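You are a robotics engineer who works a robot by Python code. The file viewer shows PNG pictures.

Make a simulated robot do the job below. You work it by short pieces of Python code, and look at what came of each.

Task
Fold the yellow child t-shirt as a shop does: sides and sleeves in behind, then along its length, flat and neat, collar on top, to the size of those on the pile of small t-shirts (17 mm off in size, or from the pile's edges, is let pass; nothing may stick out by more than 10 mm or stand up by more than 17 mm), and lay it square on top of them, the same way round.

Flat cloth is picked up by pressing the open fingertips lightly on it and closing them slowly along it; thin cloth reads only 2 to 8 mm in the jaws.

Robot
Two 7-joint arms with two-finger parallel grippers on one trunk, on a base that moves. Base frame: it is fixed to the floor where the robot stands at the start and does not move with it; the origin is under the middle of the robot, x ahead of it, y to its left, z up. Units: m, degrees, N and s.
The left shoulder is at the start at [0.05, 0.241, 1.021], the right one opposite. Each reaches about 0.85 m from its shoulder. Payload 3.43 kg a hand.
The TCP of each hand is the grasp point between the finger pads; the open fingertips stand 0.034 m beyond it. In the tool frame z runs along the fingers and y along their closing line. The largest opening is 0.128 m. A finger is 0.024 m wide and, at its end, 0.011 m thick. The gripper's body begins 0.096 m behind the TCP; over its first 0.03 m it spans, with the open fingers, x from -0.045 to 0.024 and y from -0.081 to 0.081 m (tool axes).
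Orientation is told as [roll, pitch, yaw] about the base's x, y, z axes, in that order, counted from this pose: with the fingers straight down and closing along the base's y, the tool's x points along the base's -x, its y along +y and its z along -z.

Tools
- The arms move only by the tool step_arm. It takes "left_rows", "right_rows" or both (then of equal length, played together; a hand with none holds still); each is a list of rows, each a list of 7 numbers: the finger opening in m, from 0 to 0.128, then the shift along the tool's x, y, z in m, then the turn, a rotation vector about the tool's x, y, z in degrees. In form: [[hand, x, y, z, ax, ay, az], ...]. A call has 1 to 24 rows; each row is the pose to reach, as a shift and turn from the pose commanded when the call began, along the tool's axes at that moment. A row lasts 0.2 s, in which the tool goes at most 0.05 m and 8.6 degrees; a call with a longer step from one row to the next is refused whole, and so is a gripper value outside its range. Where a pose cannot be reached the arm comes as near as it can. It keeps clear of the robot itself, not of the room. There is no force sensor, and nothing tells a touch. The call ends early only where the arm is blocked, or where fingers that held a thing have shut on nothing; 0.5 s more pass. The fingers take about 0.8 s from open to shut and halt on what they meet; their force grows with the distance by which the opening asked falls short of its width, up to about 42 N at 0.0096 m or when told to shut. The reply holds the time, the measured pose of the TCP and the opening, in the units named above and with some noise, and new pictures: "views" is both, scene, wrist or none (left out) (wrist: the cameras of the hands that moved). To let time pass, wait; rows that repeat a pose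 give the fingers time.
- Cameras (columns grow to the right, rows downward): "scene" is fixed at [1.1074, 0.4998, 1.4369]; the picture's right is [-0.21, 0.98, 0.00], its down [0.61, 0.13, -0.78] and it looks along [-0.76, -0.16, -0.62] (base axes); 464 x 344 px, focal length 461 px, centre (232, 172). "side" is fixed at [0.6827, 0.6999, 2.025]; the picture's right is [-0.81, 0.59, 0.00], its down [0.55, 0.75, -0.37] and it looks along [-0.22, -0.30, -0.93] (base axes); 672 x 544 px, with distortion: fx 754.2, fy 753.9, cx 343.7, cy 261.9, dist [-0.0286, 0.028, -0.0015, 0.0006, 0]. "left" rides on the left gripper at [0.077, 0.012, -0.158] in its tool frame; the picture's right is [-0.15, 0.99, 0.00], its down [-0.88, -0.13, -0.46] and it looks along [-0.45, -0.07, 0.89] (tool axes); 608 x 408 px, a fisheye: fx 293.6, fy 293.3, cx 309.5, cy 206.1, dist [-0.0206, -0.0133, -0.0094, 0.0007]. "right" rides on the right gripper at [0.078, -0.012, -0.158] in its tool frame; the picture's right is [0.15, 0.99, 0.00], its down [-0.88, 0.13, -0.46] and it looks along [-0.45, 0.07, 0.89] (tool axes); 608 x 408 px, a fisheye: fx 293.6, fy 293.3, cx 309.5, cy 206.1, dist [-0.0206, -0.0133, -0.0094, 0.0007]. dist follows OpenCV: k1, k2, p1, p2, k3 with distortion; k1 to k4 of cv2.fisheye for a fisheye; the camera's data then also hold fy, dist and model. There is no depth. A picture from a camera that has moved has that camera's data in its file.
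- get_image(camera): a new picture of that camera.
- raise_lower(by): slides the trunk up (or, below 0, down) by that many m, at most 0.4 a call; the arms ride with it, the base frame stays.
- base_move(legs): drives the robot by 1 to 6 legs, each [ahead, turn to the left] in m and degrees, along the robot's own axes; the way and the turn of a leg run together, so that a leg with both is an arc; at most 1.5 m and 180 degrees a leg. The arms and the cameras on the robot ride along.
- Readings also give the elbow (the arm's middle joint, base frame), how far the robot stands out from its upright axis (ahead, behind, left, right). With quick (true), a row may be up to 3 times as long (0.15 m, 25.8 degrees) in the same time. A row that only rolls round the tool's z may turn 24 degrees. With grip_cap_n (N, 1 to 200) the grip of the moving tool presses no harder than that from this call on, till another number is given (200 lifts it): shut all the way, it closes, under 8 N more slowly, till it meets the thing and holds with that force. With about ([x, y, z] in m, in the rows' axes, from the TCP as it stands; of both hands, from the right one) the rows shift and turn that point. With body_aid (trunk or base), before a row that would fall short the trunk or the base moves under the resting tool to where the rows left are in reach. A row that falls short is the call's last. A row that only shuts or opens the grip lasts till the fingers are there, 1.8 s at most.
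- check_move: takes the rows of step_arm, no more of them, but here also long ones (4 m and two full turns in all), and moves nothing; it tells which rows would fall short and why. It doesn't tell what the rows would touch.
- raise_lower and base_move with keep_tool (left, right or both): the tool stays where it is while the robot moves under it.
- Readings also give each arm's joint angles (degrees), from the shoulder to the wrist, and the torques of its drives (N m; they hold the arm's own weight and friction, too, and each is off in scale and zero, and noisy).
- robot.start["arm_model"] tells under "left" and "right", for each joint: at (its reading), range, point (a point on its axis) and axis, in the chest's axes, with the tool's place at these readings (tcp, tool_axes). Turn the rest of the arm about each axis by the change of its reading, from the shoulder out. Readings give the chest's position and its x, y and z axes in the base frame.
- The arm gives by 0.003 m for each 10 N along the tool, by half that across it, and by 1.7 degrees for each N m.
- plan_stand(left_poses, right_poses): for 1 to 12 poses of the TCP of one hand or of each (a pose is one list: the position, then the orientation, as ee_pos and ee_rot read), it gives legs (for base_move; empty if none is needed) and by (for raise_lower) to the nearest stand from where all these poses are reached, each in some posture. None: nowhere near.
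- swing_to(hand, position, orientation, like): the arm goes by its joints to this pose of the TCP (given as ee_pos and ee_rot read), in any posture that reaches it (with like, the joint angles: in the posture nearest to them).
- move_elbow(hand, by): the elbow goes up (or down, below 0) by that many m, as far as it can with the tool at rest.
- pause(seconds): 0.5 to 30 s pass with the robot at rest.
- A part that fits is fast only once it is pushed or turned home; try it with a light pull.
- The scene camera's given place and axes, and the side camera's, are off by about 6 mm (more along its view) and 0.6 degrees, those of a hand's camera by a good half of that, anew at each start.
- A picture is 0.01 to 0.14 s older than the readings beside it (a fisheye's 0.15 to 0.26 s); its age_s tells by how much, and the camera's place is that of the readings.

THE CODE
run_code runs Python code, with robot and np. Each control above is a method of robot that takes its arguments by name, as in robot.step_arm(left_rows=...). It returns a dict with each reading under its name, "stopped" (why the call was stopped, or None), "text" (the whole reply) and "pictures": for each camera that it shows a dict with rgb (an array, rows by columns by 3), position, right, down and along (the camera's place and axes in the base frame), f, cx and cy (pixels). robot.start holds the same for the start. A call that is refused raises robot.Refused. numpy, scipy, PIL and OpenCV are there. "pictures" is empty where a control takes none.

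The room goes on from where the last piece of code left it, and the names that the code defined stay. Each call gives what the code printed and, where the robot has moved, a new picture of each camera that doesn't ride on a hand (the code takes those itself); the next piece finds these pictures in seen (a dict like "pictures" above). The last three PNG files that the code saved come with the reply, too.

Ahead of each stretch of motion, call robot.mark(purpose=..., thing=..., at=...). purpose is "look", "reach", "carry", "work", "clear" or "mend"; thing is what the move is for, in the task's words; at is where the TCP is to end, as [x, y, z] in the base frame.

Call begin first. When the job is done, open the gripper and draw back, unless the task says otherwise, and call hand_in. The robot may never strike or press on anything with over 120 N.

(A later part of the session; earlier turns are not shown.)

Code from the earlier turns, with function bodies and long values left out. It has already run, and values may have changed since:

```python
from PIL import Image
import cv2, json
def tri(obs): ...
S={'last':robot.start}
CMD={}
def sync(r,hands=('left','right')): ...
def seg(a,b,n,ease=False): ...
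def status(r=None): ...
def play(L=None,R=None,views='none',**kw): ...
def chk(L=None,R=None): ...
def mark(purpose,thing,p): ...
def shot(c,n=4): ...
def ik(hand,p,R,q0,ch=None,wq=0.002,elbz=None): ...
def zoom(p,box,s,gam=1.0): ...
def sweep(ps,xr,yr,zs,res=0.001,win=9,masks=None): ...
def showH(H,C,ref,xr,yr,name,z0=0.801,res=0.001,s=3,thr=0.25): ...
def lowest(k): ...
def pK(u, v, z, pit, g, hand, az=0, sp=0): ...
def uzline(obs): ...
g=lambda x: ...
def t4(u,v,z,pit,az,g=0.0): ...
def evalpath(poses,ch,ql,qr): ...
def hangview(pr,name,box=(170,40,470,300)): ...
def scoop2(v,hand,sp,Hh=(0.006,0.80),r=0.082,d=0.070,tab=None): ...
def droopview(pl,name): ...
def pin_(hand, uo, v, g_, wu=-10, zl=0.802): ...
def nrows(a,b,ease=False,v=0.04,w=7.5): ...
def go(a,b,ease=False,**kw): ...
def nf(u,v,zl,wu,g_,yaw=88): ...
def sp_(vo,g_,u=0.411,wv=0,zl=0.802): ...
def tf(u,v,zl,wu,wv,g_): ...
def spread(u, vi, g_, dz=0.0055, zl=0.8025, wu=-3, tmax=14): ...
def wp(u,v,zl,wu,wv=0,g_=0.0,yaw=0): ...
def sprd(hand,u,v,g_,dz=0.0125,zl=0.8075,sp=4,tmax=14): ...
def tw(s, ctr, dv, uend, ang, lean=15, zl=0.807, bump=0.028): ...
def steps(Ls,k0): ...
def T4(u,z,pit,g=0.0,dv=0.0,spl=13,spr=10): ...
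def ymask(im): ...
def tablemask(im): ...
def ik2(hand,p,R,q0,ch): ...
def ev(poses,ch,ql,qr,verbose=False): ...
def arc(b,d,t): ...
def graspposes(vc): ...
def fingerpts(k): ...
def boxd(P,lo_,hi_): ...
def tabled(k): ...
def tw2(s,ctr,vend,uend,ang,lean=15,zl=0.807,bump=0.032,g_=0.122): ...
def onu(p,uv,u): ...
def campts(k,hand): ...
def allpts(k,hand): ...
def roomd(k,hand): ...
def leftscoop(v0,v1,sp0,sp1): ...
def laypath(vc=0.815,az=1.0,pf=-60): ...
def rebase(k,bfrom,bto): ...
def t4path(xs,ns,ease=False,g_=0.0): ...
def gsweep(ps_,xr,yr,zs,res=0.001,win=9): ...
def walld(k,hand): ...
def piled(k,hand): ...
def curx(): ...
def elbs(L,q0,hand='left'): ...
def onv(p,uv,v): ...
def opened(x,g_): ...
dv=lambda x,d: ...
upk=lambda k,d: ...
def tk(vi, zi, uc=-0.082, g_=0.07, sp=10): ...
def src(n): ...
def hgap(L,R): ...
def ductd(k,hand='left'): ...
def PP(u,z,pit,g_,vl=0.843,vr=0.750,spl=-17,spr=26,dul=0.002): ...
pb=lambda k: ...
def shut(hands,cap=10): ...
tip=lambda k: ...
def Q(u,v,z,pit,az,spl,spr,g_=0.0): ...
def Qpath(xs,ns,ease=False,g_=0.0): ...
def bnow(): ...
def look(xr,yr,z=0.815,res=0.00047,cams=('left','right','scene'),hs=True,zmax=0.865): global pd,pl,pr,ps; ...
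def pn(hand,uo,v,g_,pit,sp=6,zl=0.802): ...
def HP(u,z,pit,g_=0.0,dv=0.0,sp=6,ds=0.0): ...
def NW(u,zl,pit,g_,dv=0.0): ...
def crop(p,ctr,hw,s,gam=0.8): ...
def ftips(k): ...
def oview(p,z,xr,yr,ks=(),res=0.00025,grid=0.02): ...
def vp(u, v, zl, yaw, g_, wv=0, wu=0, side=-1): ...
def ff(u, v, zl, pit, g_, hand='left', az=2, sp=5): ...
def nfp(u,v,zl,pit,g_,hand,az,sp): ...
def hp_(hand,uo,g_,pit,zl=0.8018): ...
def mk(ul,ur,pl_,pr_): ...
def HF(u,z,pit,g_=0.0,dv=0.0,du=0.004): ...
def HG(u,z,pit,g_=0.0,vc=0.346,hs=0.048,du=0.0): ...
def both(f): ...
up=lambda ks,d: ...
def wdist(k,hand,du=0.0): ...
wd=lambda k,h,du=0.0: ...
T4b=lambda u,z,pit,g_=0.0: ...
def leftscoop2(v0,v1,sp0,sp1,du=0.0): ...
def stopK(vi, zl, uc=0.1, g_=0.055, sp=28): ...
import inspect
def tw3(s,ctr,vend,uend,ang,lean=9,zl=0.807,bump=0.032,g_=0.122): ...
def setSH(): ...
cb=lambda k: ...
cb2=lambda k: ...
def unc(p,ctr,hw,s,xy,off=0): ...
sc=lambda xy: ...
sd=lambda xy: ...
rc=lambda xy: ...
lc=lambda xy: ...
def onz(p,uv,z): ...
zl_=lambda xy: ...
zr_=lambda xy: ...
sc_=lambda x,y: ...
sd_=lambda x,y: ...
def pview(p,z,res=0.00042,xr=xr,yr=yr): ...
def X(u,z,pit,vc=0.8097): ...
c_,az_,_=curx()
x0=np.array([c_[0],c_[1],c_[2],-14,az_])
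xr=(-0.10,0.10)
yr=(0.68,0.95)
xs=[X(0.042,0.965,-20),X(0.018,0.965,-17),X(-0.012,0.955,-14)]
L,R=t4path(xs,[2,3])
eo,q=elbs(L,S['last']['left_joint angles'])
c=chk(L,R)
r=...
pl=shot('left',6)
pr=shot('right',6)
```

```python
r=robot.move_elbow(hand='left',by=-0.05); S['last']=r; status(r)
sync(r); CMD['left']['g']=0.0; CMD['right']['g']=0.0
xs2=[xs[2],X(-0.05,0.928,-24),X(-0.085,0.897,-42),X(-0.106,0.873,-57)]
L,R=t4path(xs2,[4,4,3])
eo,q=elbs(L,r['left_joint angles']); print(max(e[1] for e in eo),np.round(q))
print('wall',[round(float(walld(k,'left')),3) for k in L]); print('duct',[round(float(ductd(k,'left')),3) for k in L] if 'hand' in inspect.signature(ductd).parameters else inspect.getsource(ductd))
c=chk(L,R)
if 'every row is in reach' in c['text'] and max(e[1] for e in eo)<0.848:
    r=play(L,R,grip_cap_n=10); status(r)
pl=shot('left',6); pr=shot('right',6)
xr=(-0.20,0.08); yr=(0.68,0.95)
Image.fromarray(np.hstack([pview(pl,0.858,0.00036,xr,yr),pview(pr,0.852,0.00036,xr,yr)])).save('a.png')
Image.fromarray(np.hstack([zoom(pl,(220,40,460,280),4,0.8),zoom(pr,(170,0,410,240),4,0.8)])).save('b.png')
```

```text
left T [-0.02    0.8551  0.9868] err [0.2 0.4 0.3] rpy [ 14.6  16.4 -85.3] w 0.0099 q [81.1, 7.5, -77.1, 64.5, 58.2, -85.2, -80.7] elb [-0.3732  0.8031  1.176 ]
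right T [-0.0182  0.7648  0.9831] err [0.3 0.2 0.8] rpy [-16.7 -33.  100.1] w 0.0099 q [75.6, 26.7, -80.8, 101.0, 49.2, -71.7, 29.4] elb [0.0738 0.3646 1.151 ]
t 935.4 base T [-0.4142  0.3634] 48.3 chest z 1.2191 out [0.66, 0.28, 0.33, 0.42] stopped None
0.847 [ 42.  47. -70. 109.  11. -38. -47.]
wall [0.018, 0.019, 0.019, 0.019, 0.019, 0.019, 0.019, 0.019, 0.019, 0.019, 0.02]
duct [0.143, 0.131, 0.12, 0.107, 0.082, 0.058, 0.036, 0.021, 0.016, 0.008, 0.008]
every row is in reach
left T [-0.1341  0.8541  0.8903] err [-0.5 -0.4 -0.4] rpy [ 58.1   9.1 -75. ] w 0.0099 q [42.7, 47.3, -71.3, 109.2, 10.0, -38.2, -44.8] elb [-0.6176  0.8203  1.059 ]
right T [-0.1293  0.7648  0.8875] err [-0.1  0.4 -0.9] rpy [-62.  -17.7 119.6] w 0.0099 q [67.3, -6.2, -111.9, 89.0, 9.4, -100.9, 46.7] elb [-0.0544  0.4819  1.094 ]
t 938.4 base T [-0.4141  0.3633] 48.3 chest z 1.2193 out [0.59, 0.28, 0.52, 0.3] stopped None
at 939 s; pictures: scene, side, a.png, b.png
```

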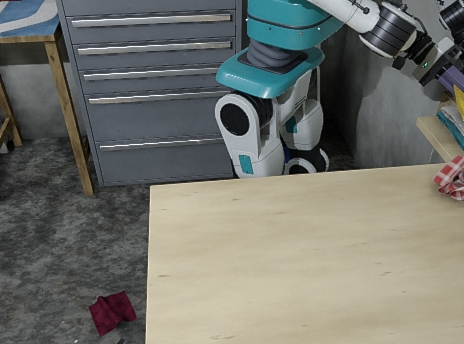

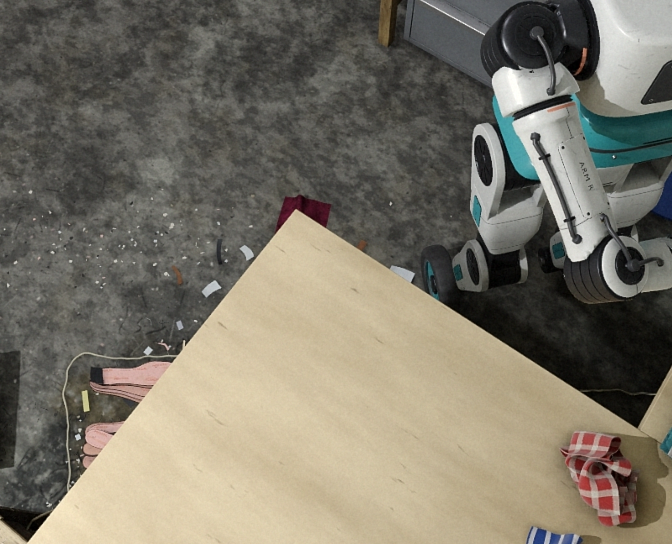

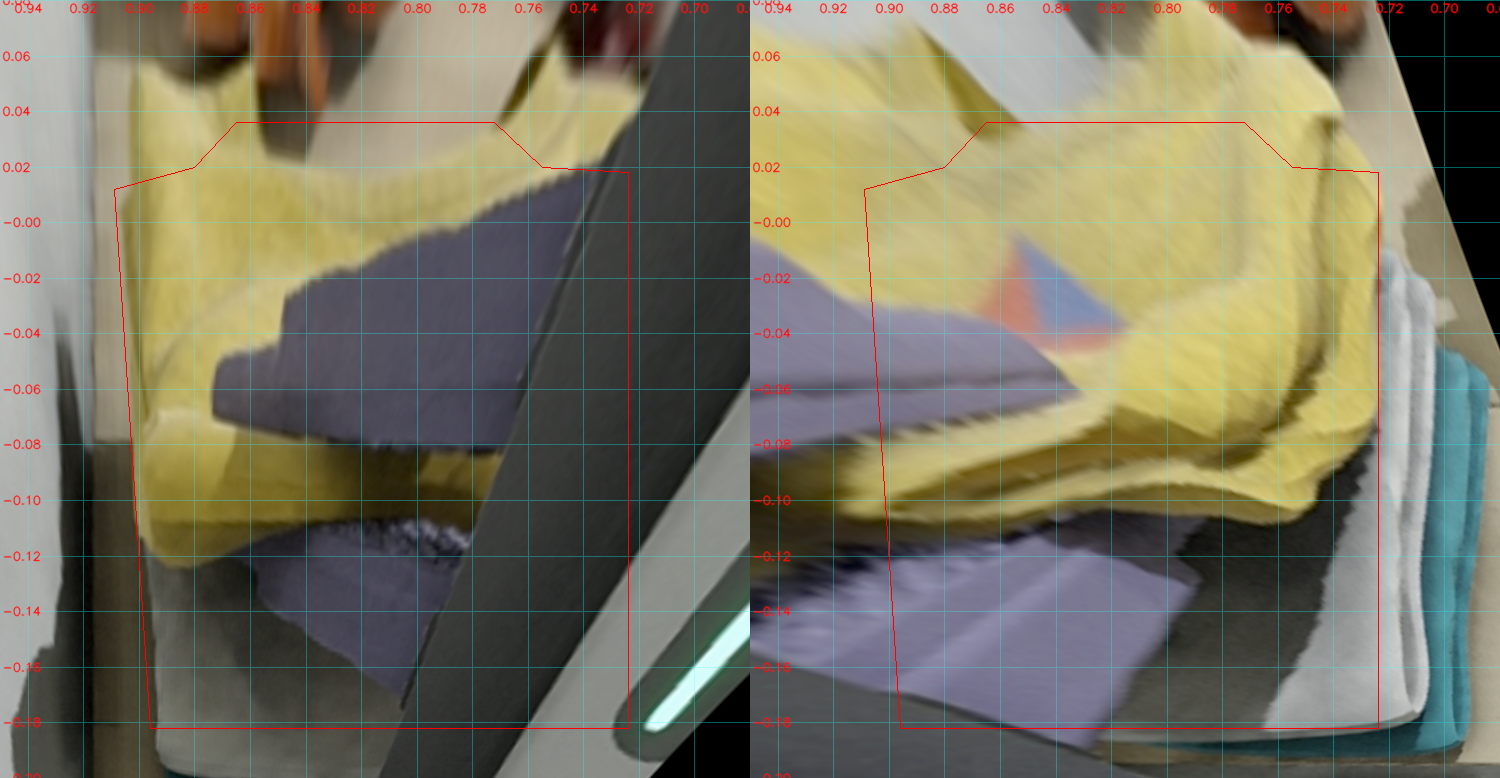

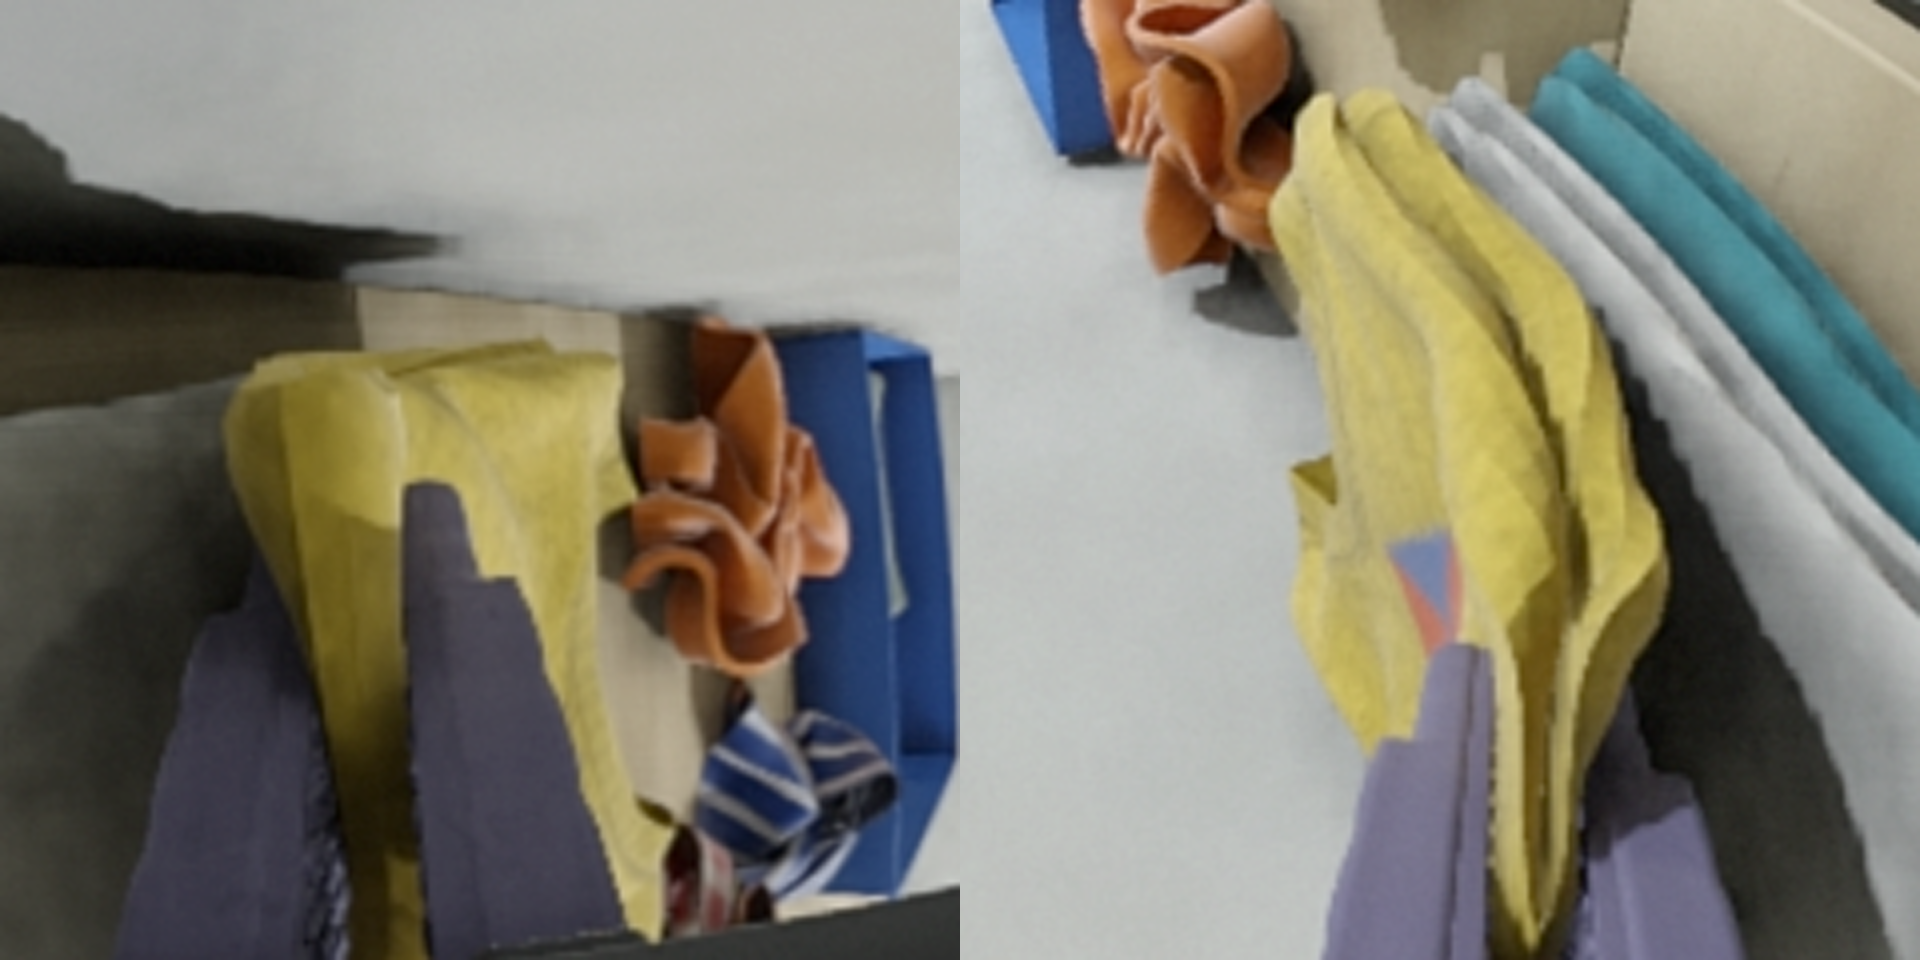

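```python
xf=np.array([-0.114,0.8095,0.868,-59,1.3])
L,R=t4path([xs2[-1],xf],[2])
dv=lambda x,d:np.array([x[0],0.8095+d,x[1],x[2],1.5])
ks=[opened(xf,0.036),opened(dv((-0.15,0.872,-56),-0.010),0.044),opened(dv((-0.192,0.884,-50),-0.024),0.05),opened(dv((-0.195,0.94,-34),-0.036),0.09)]
a,b_=L[-1],R[-1]; L2=[];R2=[]
for (l,r_),n in zip(ks,[3,4,4,4]):
    L2+=seg(a,l,n);R2+=seg(b_,r_,n);a,b_=l,r_
eo,q=elbs(L+L2,S['last']['left_joint angles']); print('elbow',[e[1] for e in eo],np.round(q)); print(elbs(R+R2,S['last']['right_joint angles'],'right')[1].round())
print('wall',[round(float(walld(k,'left')),3) for k in L+L2]); print('duct',[round(float(ductd(k,'left')),3) for k in L+L2]); print('pile',[round(float(min(piled(a,'left'),piled(b_,'right'))),3) for a,b_ in zip(L+L2,R+R2)])
c=chk(L+L2,R+R2)
# the same figures for the path that ran clear the first time
Xo=lambda u,z,pit,d=0:np.array([u,0.8105+(u+0.117)*np.tan(np.radians(1.5))+d,z,pit,1.5])
print([round(float(ductd(k[0],'left')),3) for k in [t4(*Xo(-0.114,0.868,-59)),opened(Xo(-0.114,0.868,-59),0.036),opened(Xo(-0.15,0.872,-56,-0.01),0.044),opened(Xo(-0.192,0.884,-50,-0.023),0.05),opened(Xo(-0.195,0.94,-34,-0.035),0.09)]])
```

```text
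elbow [0.817, 0.813, 0.814, 0.815, 0.816, 0.817, 0.818, 0.819, 0.82, 0.821, 0.823, 0.824, 0.825, 0.834, 0.843, 0.85, 0.856] [ 64.  46. -70. 125.  45. -79. -58.]
[  88.    0. -102.  113.   40.  -97.   61.]
wall [0.021, 0.022, 0.022, 0.022, 0.022, 0.025, 0.027, 0.03, 0.032, 0.036, 0.039, 0.043, 0.046, 0.049, 0.051, 0.054, 0.057]
duct [0.009, 0.01, 0.01, 0.01, 0.01, 0.013, 0.015, 0.018, 0.021, 0.026, 0.031, 0.037, 0.043, 0.038, 0.039, 0.042, 0.046]
pile [0.012, 0.009, 0.008, 0.006, 0.005, 0.006, 0.007, 0.008, 0.009, 0.012, 0.015, 0.018, 0.024, 0.037, 0.051, 0.066, 0.082]
every row is in reach
[0.01, 0.01, 0.021, 0.043, 0.046]
at 939 s; pictures: scene, side
```

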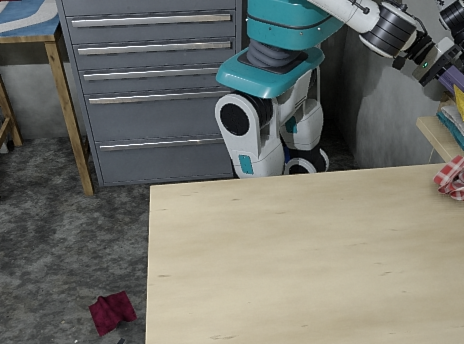

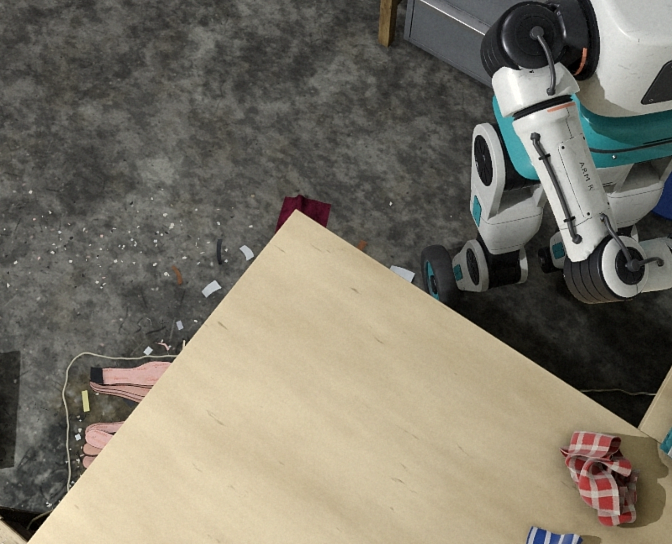

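```python
ks=[opened(xf,0.036),opened(dv((-0.15,0.872,-56),-0.010),0.044),opened(dv((-0.192,0.884,-50),-0.024),0.05),opened(dv((-0.19,0.94,-36),-0.052),0.09)]
a,b_=L[-1],R[-1]; L2=[];R2=[]
for (l,r_),n in zip(ks,[3,4,4,4]):
    L2+=seg(a,l,n);R2+=seg(b_,r_,n);a,b_=l,r_
eo,q=elbs(L+L2,S['last']['left_joint angles']); print('elbow',max(e[1] for e in eo),np.round(q))
c=chk(L+L2,R+R2)
if 'every row is in reach' in c['text'] and max(e[1] for e in eo)<0.848:
    r=play(L,R,grip_cap_n=10)
    if not r['stopped']:
        mark('clear','folded yellow t-shirt: let go on the pile',(L2[-1]['p']+R2[-1]['p'])/2)
        r=play(L2,R2,grip_cap_n=200)
    status(r)
    G1={c_:shot(c_,8) for c_ in ('left','right')}; pl,pr=G1['left'],G1['right']; print(pl['position'],pr['position'])
    xr=(-0.22,0.08); yr=(0.68,0.95)
    Image.fromarray(np.hstack([pview(pl,0.862,0.00036,xr,yr),pview(pr,0.858,0.00036,xr,yr)])).save('a.png')
    Image.fromarray(np.hstack([g(cv2.resize(pl['rgb'],None,fx=1.55,fy=1.55,interpolation=cv2.INTER_CUBIC)),g(cv2.resize(pr['rgb'],None,fx=1.55,fy=1.55,interpolation=cv2.INTER_CUBIC))])).save('b.png')
```

```text
elbow 0.854 [ 63.  45. -70. 127.  42. -79. -54.]
every row is in reach
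at 939 s; pictures: scene, side
```

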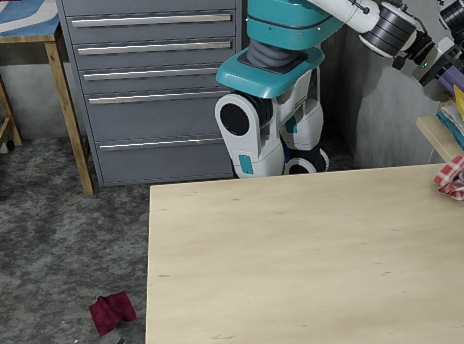

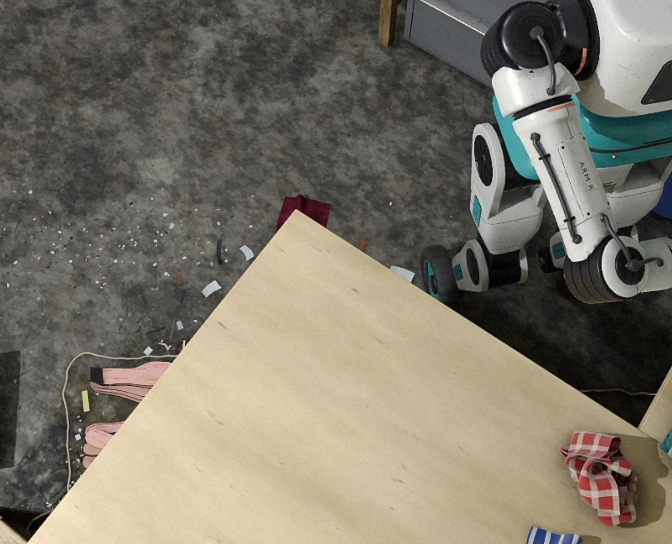

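```python
hl=pK(-0.08,0.845,0.985,2,0.11,'left',0,-14); hr=pK(-0.085,0.70,0.935,0,0.06,'right',0,22)
for last in [((-0.19,0.925,-46),-0.036),((-0.18,0.93,-46),-0.03),((-0.185,0.92,-50),-0.03)]:
    ks=[opened(xf,0.036),opened(dv((-0.15,0.872,-56),-0.010),0.044),opened(dv((-0.192,0.884,-52),-0.024),0.05),opened(dv(*last),0.08)]
    a,b_=L[-1],R[-1]; L2=[];R2=[]
    for (l,r_),n in zip(ks,[3,4,4,3]):
        L2+=seg(a,l,n);R2+=seg(b_,r_,n);a,b_=l,r_
    n=max(nrows(a,hl,True),nrows(b_,hr,True)); L3=seg(a,hl,n,True)
    eo,q=elbs(L+L2+L3,S['last']['left_joint angles']); print(last,'elbow',[e[1] for e in eo[10:]],np.round(q))
    print('duct',min(ductd(k) for k in L2+L3),'wall',min(walld(k,'left') for k in L2+L3))
```

```text
((-0.19, 0.925, -46), -0.036) elbow [0.821, 0.822, 0.822, 0.829, 0.835, 0.842, 0.848, 0.854, 0.857, 0.855, 0.846, 0.834, 0.819, 0.804] [ 90.   7. -84.  64.  73. -99. -84.]
duct 0.010082595101336467 wall 0.022082595101336477
((-0.18, 0.93, -46), -0.03) elbow [0.821, 0.822, 0.822, 0.83, 0.837, 0.844, 0.85, 0.855, 0.857, 0.855, 0.846, 0.833, 0.818, 0.804] [ 90.   7. -84.  64.  73. -99. -84.]
duct 0.010082595101336467 wall 0.022082595101336477
((-0.185, 0.92, -50), -0.03) elbow [0.821, 0.822, 0.822, 0.827, 0.832, 0.836, 0.843, 0.85, 0.855, 0.857, 0.853, 0.844, 0.831, 0.818, 0.804] [ 90.   7. -84.  64.  73. -99. -83.]
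duct 0.010082595101336467 wall 0.022082595101336477
at 939 s; pictures: none, as the robot has not moved
```

```python
eo,q=elbs(L+L2,S['last']['left_joint angles']); print('elbow',max(e[1] for e in eo),np.round(q))
c=chk(L+L2,R+R2)
if 'every row is in reach' in c['text'] and max(e[1] for e in eo)<0.848:
    r=play(L,R,grip_cap_n=10)
    if not r['stopped']:
        mark('clear','folded yellow t-shirt: let go on the pile',(L2[-1]['p']+R2[-1]['p'])/2)
        r=play(L2,R2,grip_cap_n=200)
    status(r)
    G1={c_:shot(c_,8) for c_ in ('left','right')}; pl,pr=G1['left'],G1['right']; print(pl['position'],pr['position'])
    xr=(-0.22,0.08); yr=(0.68,0.95)
    Image.fromarray(np.hstack([pview(pl,0.862,0.00036,xr,yr),pview(pr,0.858,0.00036,xr,yr)])).save('a.png')
    Image.fromarray(np.hstack([g(cv2.resize(pl['rgb'],None,fx=1.55,fy=1.55,interpolation=cv2.INTER_CUBIC)),g(cv2.resize(pr['rgb'],None,fx=1.55,fy=1.55,interpolation=cv2.INTER_CUBIC))])).save('b.png')
```

```text
elbow 0.836 [ 51.  56. -69. 129.  25. -57. -49.]
every row is in reach
left T [-0.1885  0.8232  0.9683] err [-0.1 -0.7  0.4] rpy [ 51.2  10.9 -75.2] w 0.0799 q [50.3, 56.3, -68.9, 129.6, 25.5, -57.8, -49.2] elb [-0.6469  0.8366  1.105 ]
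right T [-0.1826  0.7339  0.9642] err [ 0.1 -0.  -0.9] rpy [-55.2 -21.2 118.8] w 0.0802 q [71.2, -6.3, -101.5, 105.3, 16.6, -112.4, 45.2] elb [-0.0496  0.4898  1.116 ]
t 942.6 base T [-0.4141  0.3633] 48.3 chest z 1.2189 out [0.55, 0.28, 0.55, 0.3] stopped None
[-0.317   0.846   1.0882] [-0.2385  0.5829  1.0333]
at 943 s; pictures: scene, side, a.png, b.png
```

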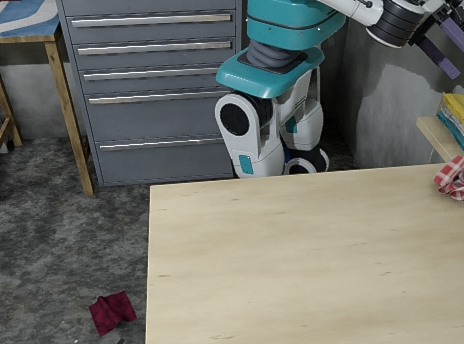

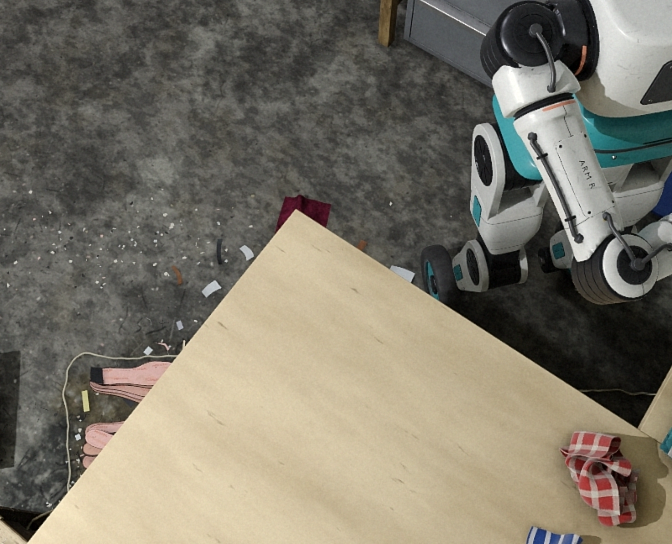

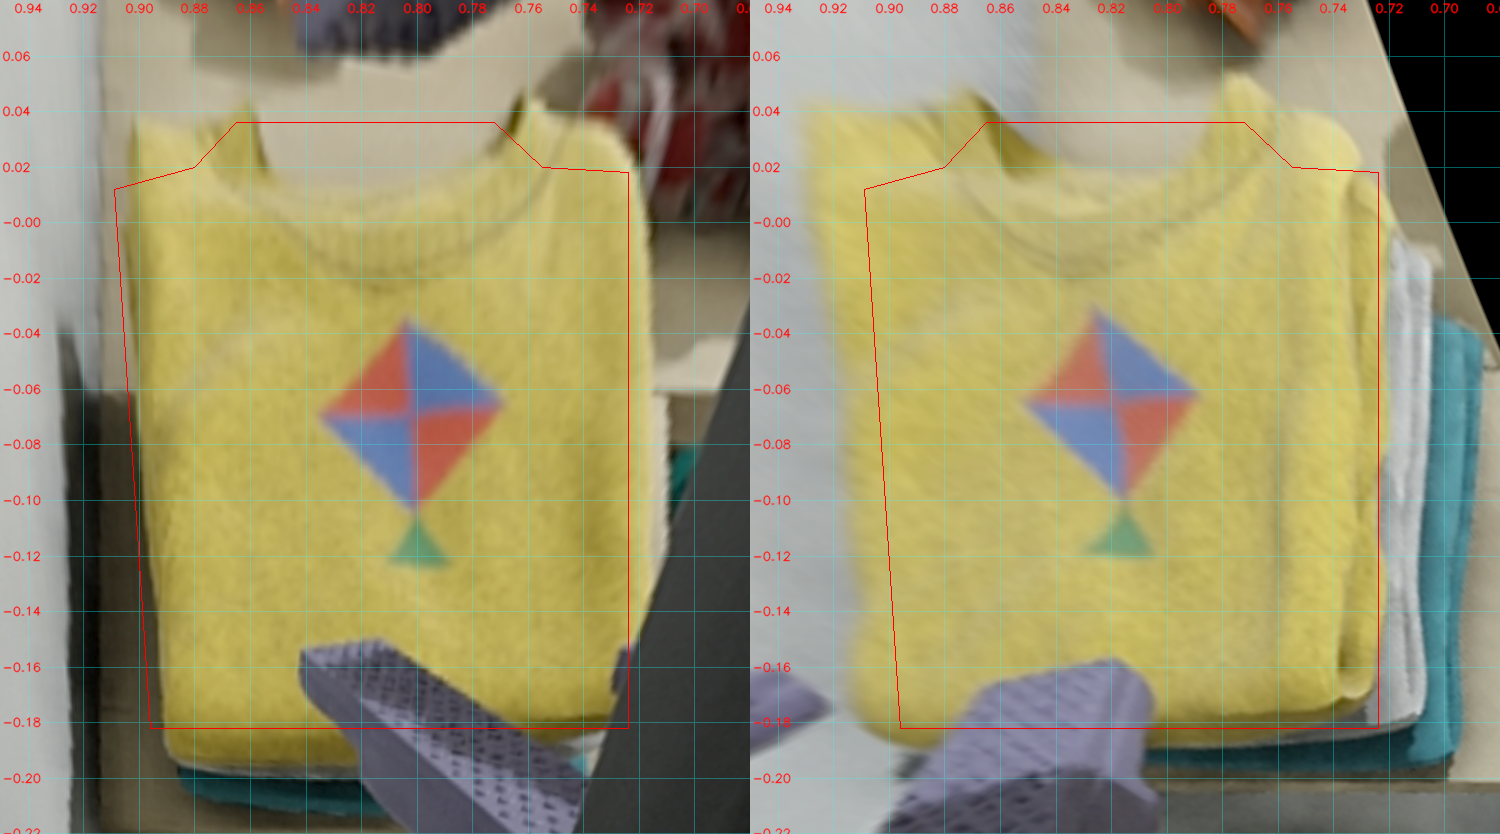

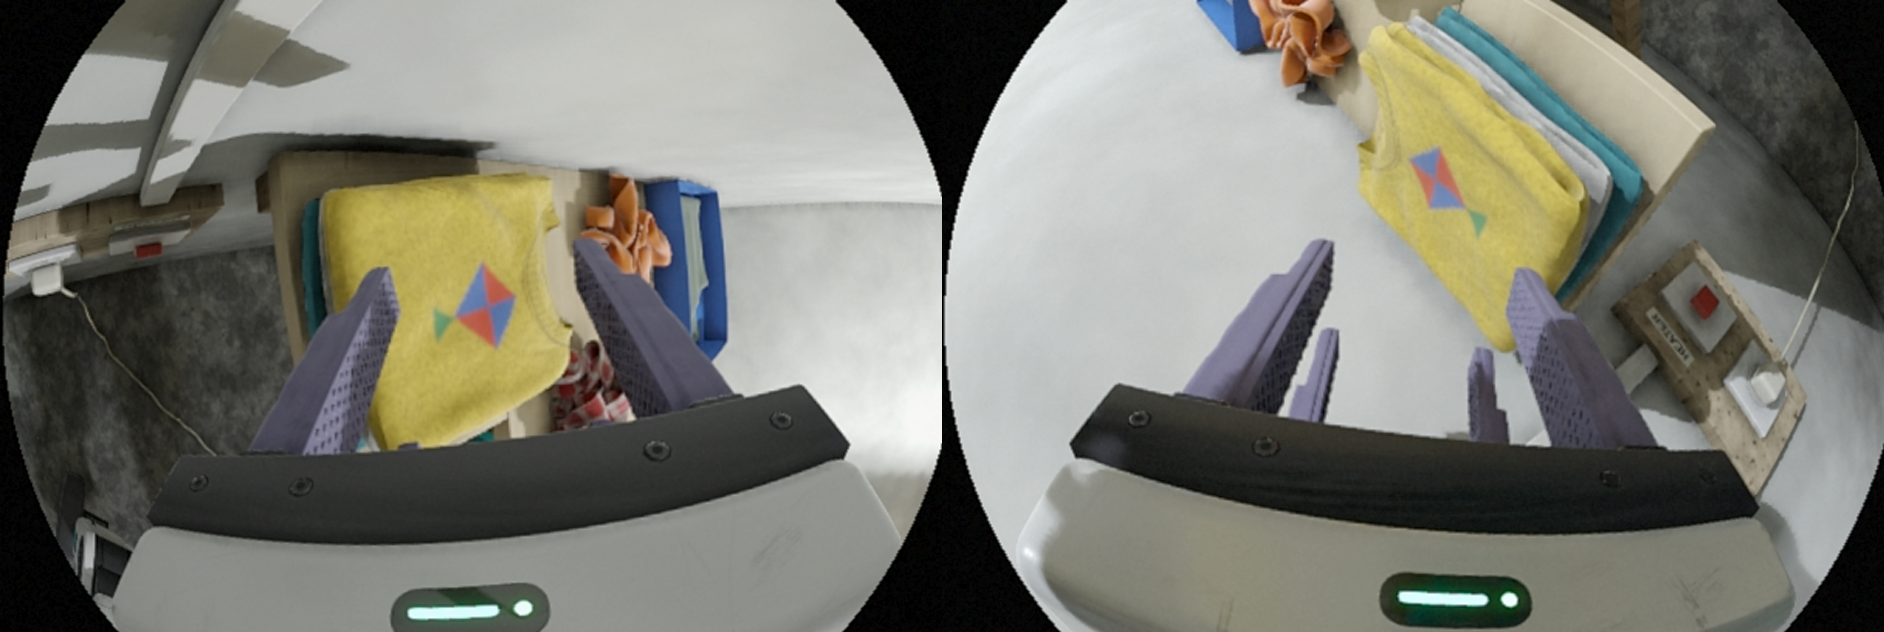

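```python
xr=(-0.21,0.07); yr=(0.69,0.93)
H,C=sweep([pl,pr],xr,yr,np.arange(0.835,0.90,0.002),win=11); showH(H,C,pl,xr,yr,'a.png',thr=0.15,s=3)
Image.fromarray(np.hstack([zoom(pl,(180,90,400,310),4,0.8),zoom(pr,(250,0,470,220),4,0.8)])).save('b.png')
ps=shot('scene',8); Image.fromarray(zoom(ps,(404,60,464,160),9,0.8)).save('c.png')
```

```text
at 943 s; pictures: a.png, b.png, c.png
```

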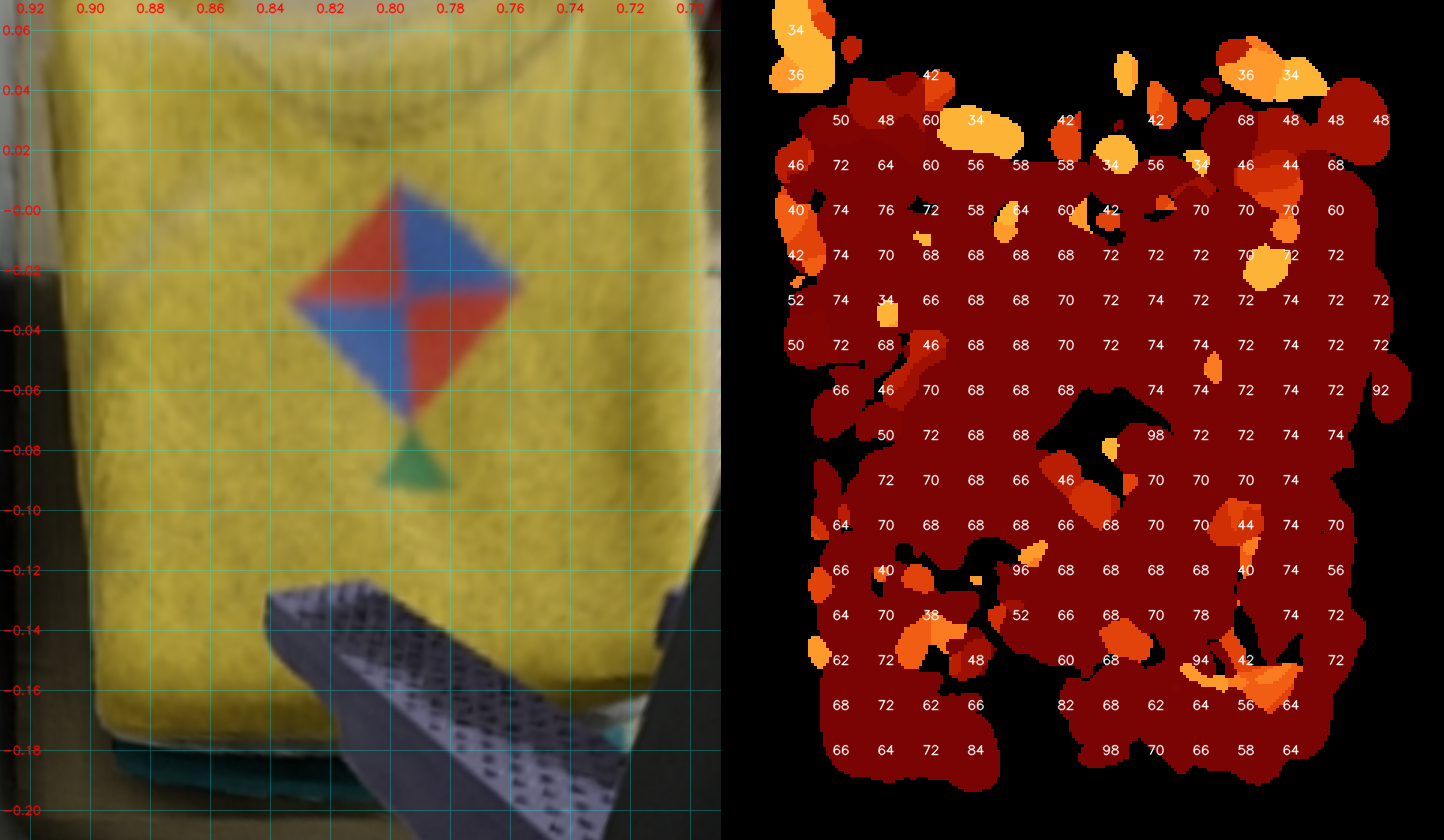

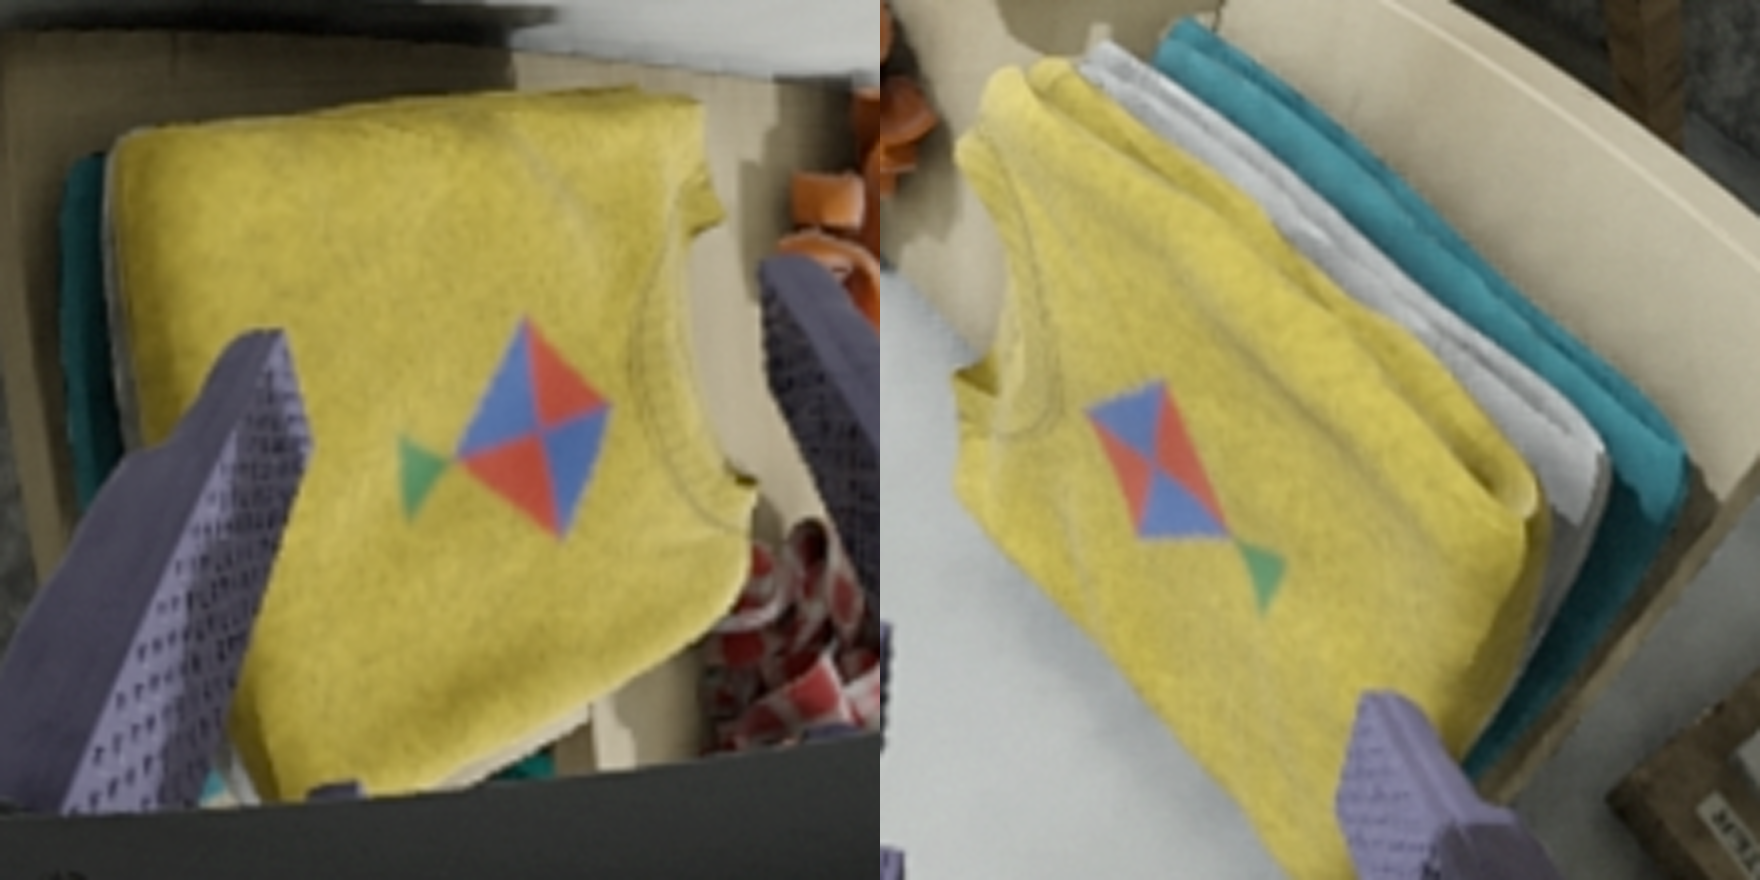

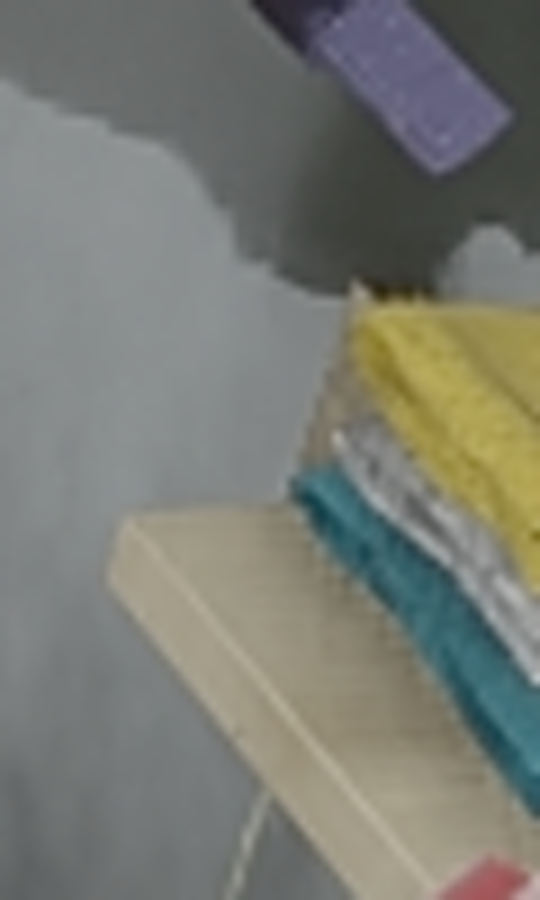

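```python
lc=lambda xy:(pl,np.array([180+(xy[0]+0.5)/4-0.5,90+(xy[1]+0.5)/4-0.5])); rc=lambda xy:(pr,np.array([250+(xy[0]-880+0.5)/4-0.5,(xy[1]+0.5)/4-0.5]))
for n,a,b_ in [('L tip',(723,217),(953,373)),('R tip',(757,487),(957,150)),('L sh',(700,100),(957,490)),('R sh',(738,595),(1005,70)),('R fold',(278,795),(1525,520)),('kite top',(610,405),(1087,411)),('kite L',(526,317),(1140,538)),('kite R',(563,542),(1163,380)),('kite bot',(455,458),(1230,538)),('tail L',(399,435),(1262,612)),('tail R',(408,523),(1286,558))]:
    print(n,tri([lc(a),rc(b_)]))
def hmap(ps_,xr,yr,name,z0=0.843,zs=np.arange(0.845,0.895,0.0015),thr=0.15,ref=None):
    H,C=sweep(ps_,xr,yr,zs,win=13); showH(H,C,ref or ps_[0],xr,yr,name,z0=z0,thr=thr,s=3); return H,C
H,C=hmap([pl,pr],xr,yr,'a.png')
# hover options for a top view
hl=pK(-0.08,0.845,0.985,2,0.11,'left',0,-14); hr=pK(-0.085,0.70,0.935,0,0.06,'right',0,22)
n=max(nrows(CMD['left'],hl,True),nrows(CMD['right'],hr,True)); L=seg(CMD['left'],hl,n,True); R=seg(CMD['right'],hr,n,True)
q0=np.array(S['last']['left_joint angles'],float)
print([e[1] for e in elbs(L,q0)[0]])
for dz in (-0.03,-0.05):
    q,e,pts=ik('left',CMD['left']['p'],CMD['left']['R'],q0,elbz=1.105+dz); print(dz,np.round(q),np.round(pts[3],3)); print([e[1] for e in elbs(L,q)[0]])
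```

```text
L tip (array([0.0382, 0.8601, 0.8633]), [array([-0.3,  0. ]), array([-0.3, -0. ])])
R tip (array([0.0351, 0.763 , 0.8682]), [array([-0.1, -0. ]), array([-0.1, -0. ])])
L sh (array([0.019 , 0.9001, 0.8717]), [array([-0.6,  0. ]), array([-0.5, -0.1])])
R sh (array([0.0179, 0.7274, 0.8663]), [array([-0.7,  0. ]), array([-1. , -0.1])])
R fold (array([-0.1747,  0.732 ,  0.8618]), [array([ 2.3, -0.8]), array([2.9, 1.1])])
kite top (array([-0.0482,  0.806 ,  0.8718]), [array([-0.2,  0. ]), array([-0.2, -0. ])])
kite L (array([-0.076 ,  0.8353,  0.868 ]), [array([-0.2,  0. ]), array([-0.2, -0.1])])
kite R (array([-0.0767,  0.7715,  0.8728]), [array([ 0.1, -0. ]), array([0.2, 0. ])])
kite bot (array([-0.1089,  0.8021,  0.8683]), [array([ 0.6, -0.1]), array([0.6, 0.1])])
tail L (array([-0.1275,  0.8116,  0.8695]), [array([ 0.9, -0.2]), array([0.9, 0.2])])
tail R (array([-0.1283,  0.7894,  0.8692]), [array([ 0.9, -0.2]), array([1. , 0.2])])
[0.842, 0.849, 0.855, 0.856, 0.853, 0.843, 0.831, 0.818, 0.804]
-0.03 [ 41.  54. -58. 129.  26. -60. -56.] [-0.649  0.822  1.077]
[0.828, 0.836, 0.843, 0.845, 0.842, 0.837, 0.829, 0.817, 0.804]
-0.05 [ 35.  51. -51. 129.  27. -62. -60.] [-0.649  0.811  1.057]
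[0.818, 0.826, 0.833, 0.836, 0.835, 0.834, 0.828, 0.817, 0.804]
at 943 s; pictures: a.png
```

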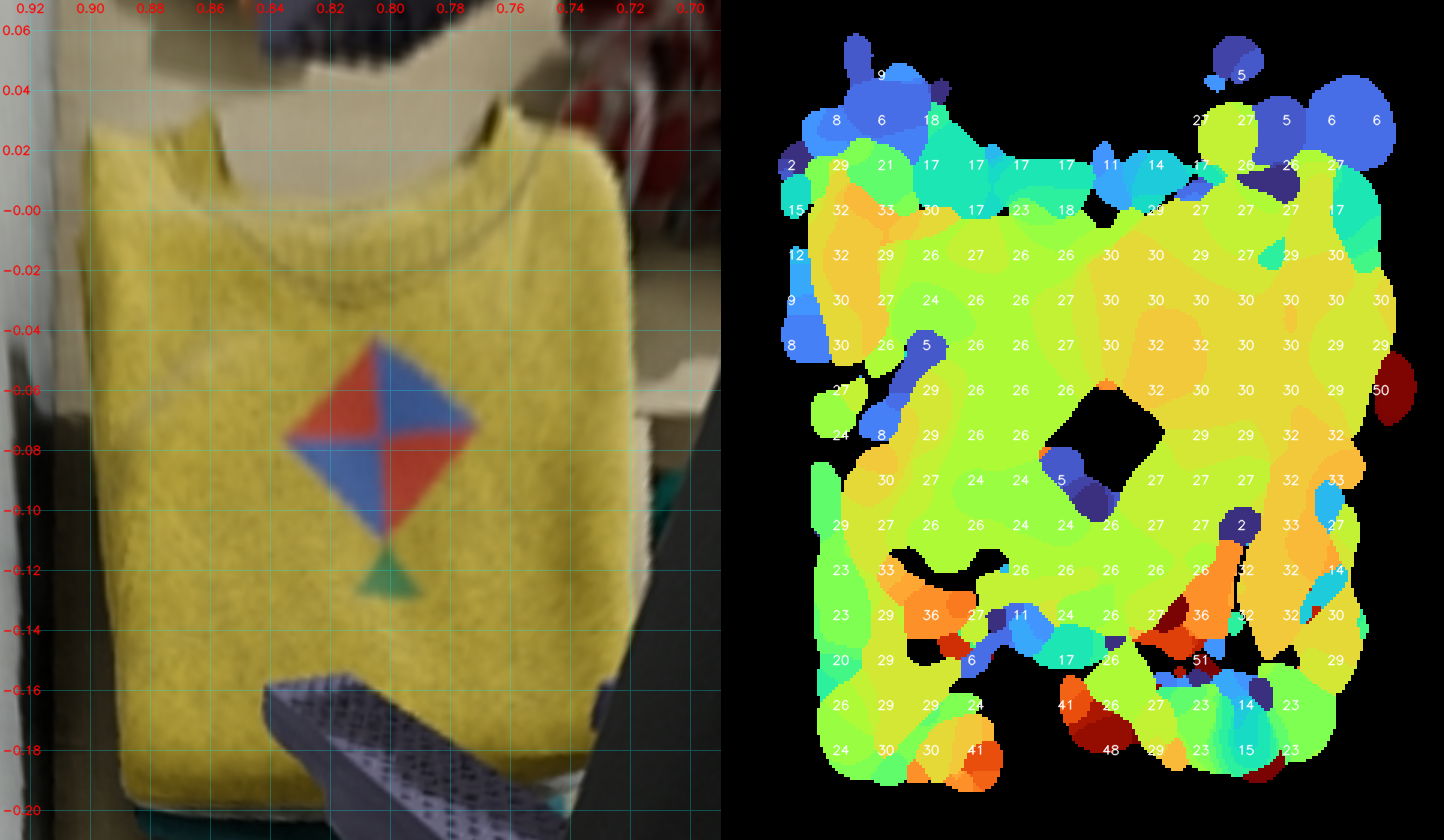

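```python
hr=pK(0.055,0.715,0.985,0,0.128,'right',0,12)
hl=pK(-0.19,0.775,0.985,-50,0.08,'left',1.5,-17)
n=nrows(CMD['right'],hr,True); R=seg(CMD['right'],hr,n,True); L=seg(CMD['left'],hl,n,True)
eo,q=elbs(L,S['last']['left_joint angles']); print(n,[e[1] for e in eo],np.round(q),[wd(k,'left') for k in L]); print(elbs(R,S['last']['right_joint angles'],'right'))
print('low',[round(float(min(lowest(a),lowest(b_))),3) for a,b_ in zip(L,R)],hgap(L,R),min(ductd(k) for k in L),min(walld(k,'left') for k in L))
print('to shirt',[round(float(boxd(allpts(k,'right'),(-0.19,0.72,0.84),(0.04,0.91,0.88))),3) for k in R])
c=chk(L,R)
```

```text
9 [0.836, 0.836, 0.836, 0.836, 0.836, 0.837, 0.837, 0.837, 0.838] [ 51.  56. -68. 143.  25. -71. -43.] [0.292, 0.286, 0.277, 0.268, 0.258, 0.249, 0.241, 0.234, 0.23]
([[-0.032, 0.493, 1.165], [-0.008, 0.48, 1.192], [0.021, 0.454, 1.198], [0.047, 0.425, 1.202], [0.065, 0.397, 1.205], [0.076, 0.377, 1.205], [0.082, 0.366, 1.206], [0.083, 0.362, 1.206], [0.083, 0.363, 1.206]], array([ 86.7491,  28.3356, -79.3393,  79.9197,  83.6123, -86.6159,   9.1456]))
low [0.906, 0.911, 0.917, 0.922, 0.927, 0.933, 0.937, 0.941, 0.944] 0.024414046888184503 0.045810662607910564 0.056252908603010465
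to shirt [0.026, 0.031, 0.038, 0.047, 0.058, 0.071, 0.084, 0.095, 0.104]
every row is in reach
at 943 s; pictures: scene, side
```

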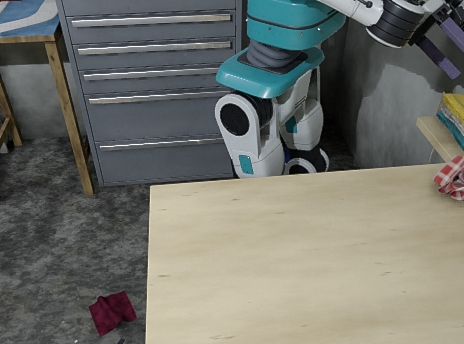

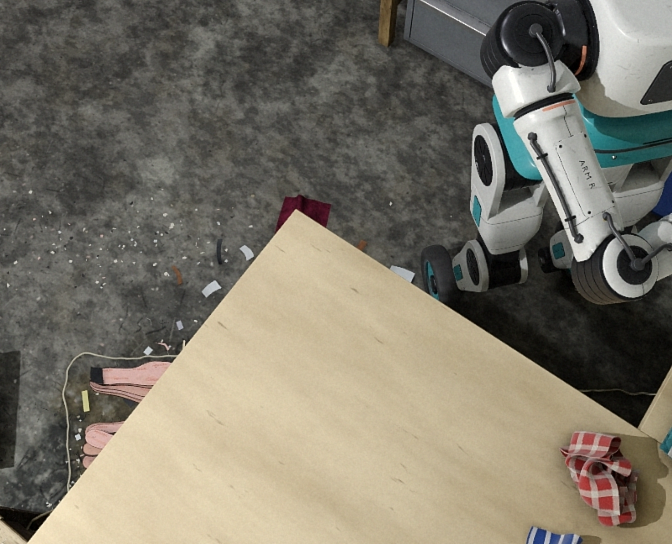

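```python
hl=pK(-0.145,0.825,0.99,-52,0.128,'left',1.5,-17)
L=seg(CMD['left'],hl,n,True)
eo,q=elbs(L,S['last']['left_joint angles']); print([e[1] for e in eo],np.round(q),[wd(k,'left') for k in L])
print('low',[round(float(lowest(a)),3) for a in L],hgap(L,R),min(ductd(k) for k in L),min(walld(k,'left') for k in L))
c=chk(L,R)
if 'every row is in reach' in c['text'] and max(e[1] for e in eo)<0.846 and hgap(L,R)>0.015 and min(ductd(k) for k in L)>0.02:
    mark('clear','folded yellow t-shirt: lift the hands clear of the pile',hr['p'])
    r=play(L,R,grip_cap_n=200); status(r)
    G2={c_:shot(c_,10) for c_ in ('left','right')}; pl,pr=G2['left'],G2['right']; print(pl['position'],pr['position'])
    xr=(-0.22,0.08); yr=(0.68,0.95)
    Image.fromarray(np.hstack([pview(pl,0.865,0.00036,xr,yr),pview(pr,0.858,0.00036,xr,yr)])).save('a.png')
    Image.fromarray(np.hstack([crop(pl,[-0.07,0.81,0.86],(120,120),4),crop(pr,[-0.05,0.80,0.86],(120,120),4)])).save('b.png')
```

```text
[0.836, 0.837, 0.838, 0.839, 0.84, 0.841, 0.842, 0.843, 0.844] [ 55.  53. -67. 131.  29. -63. -49.] [0.297, 0.296, 0.295, 0.293, 0.292, 0.291, 0.291, 0.29, 0.29]
low [0.907, 0.91, 0.913, 0.916, 0.919, 0.922, 0.925, 0.927, 0.929] 0.02928929584924361 0.04172486794496911 0.052731363863402825
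every row is in reach
left T [-0.171   0.8143  1.0099] err [-0.6 -0.1 -0.1] rpy [ 53.3  10.4 -74.9] w 0.128 q [54.8, 53.2, -66.6, 131.1, 29.3, -62.8, -48.9] elb [-0.6267  0.8434  1.109 ]
right T [0.0546 0.7077 1.0186] err [-0.4 -0.3  0.3] rpy [  0.4 -11.7  89.9] w 0.128 q [75.6, 24.6, -61.0, 79.5, 71.1, -97.7, 6.5] elb [0.0707 0.3741 1.156 ]
t 944.9 base T [-0.4142  0.3634] 48.3 chest z 1.2183 out [0.63, 0.28, 0.54, 0.43] stopped None
[-0.3037  0.8373  1.1251] [0.0703 0.6041 1.1603]
at 945 s; pictures: scene, side, a.png, b.png
```

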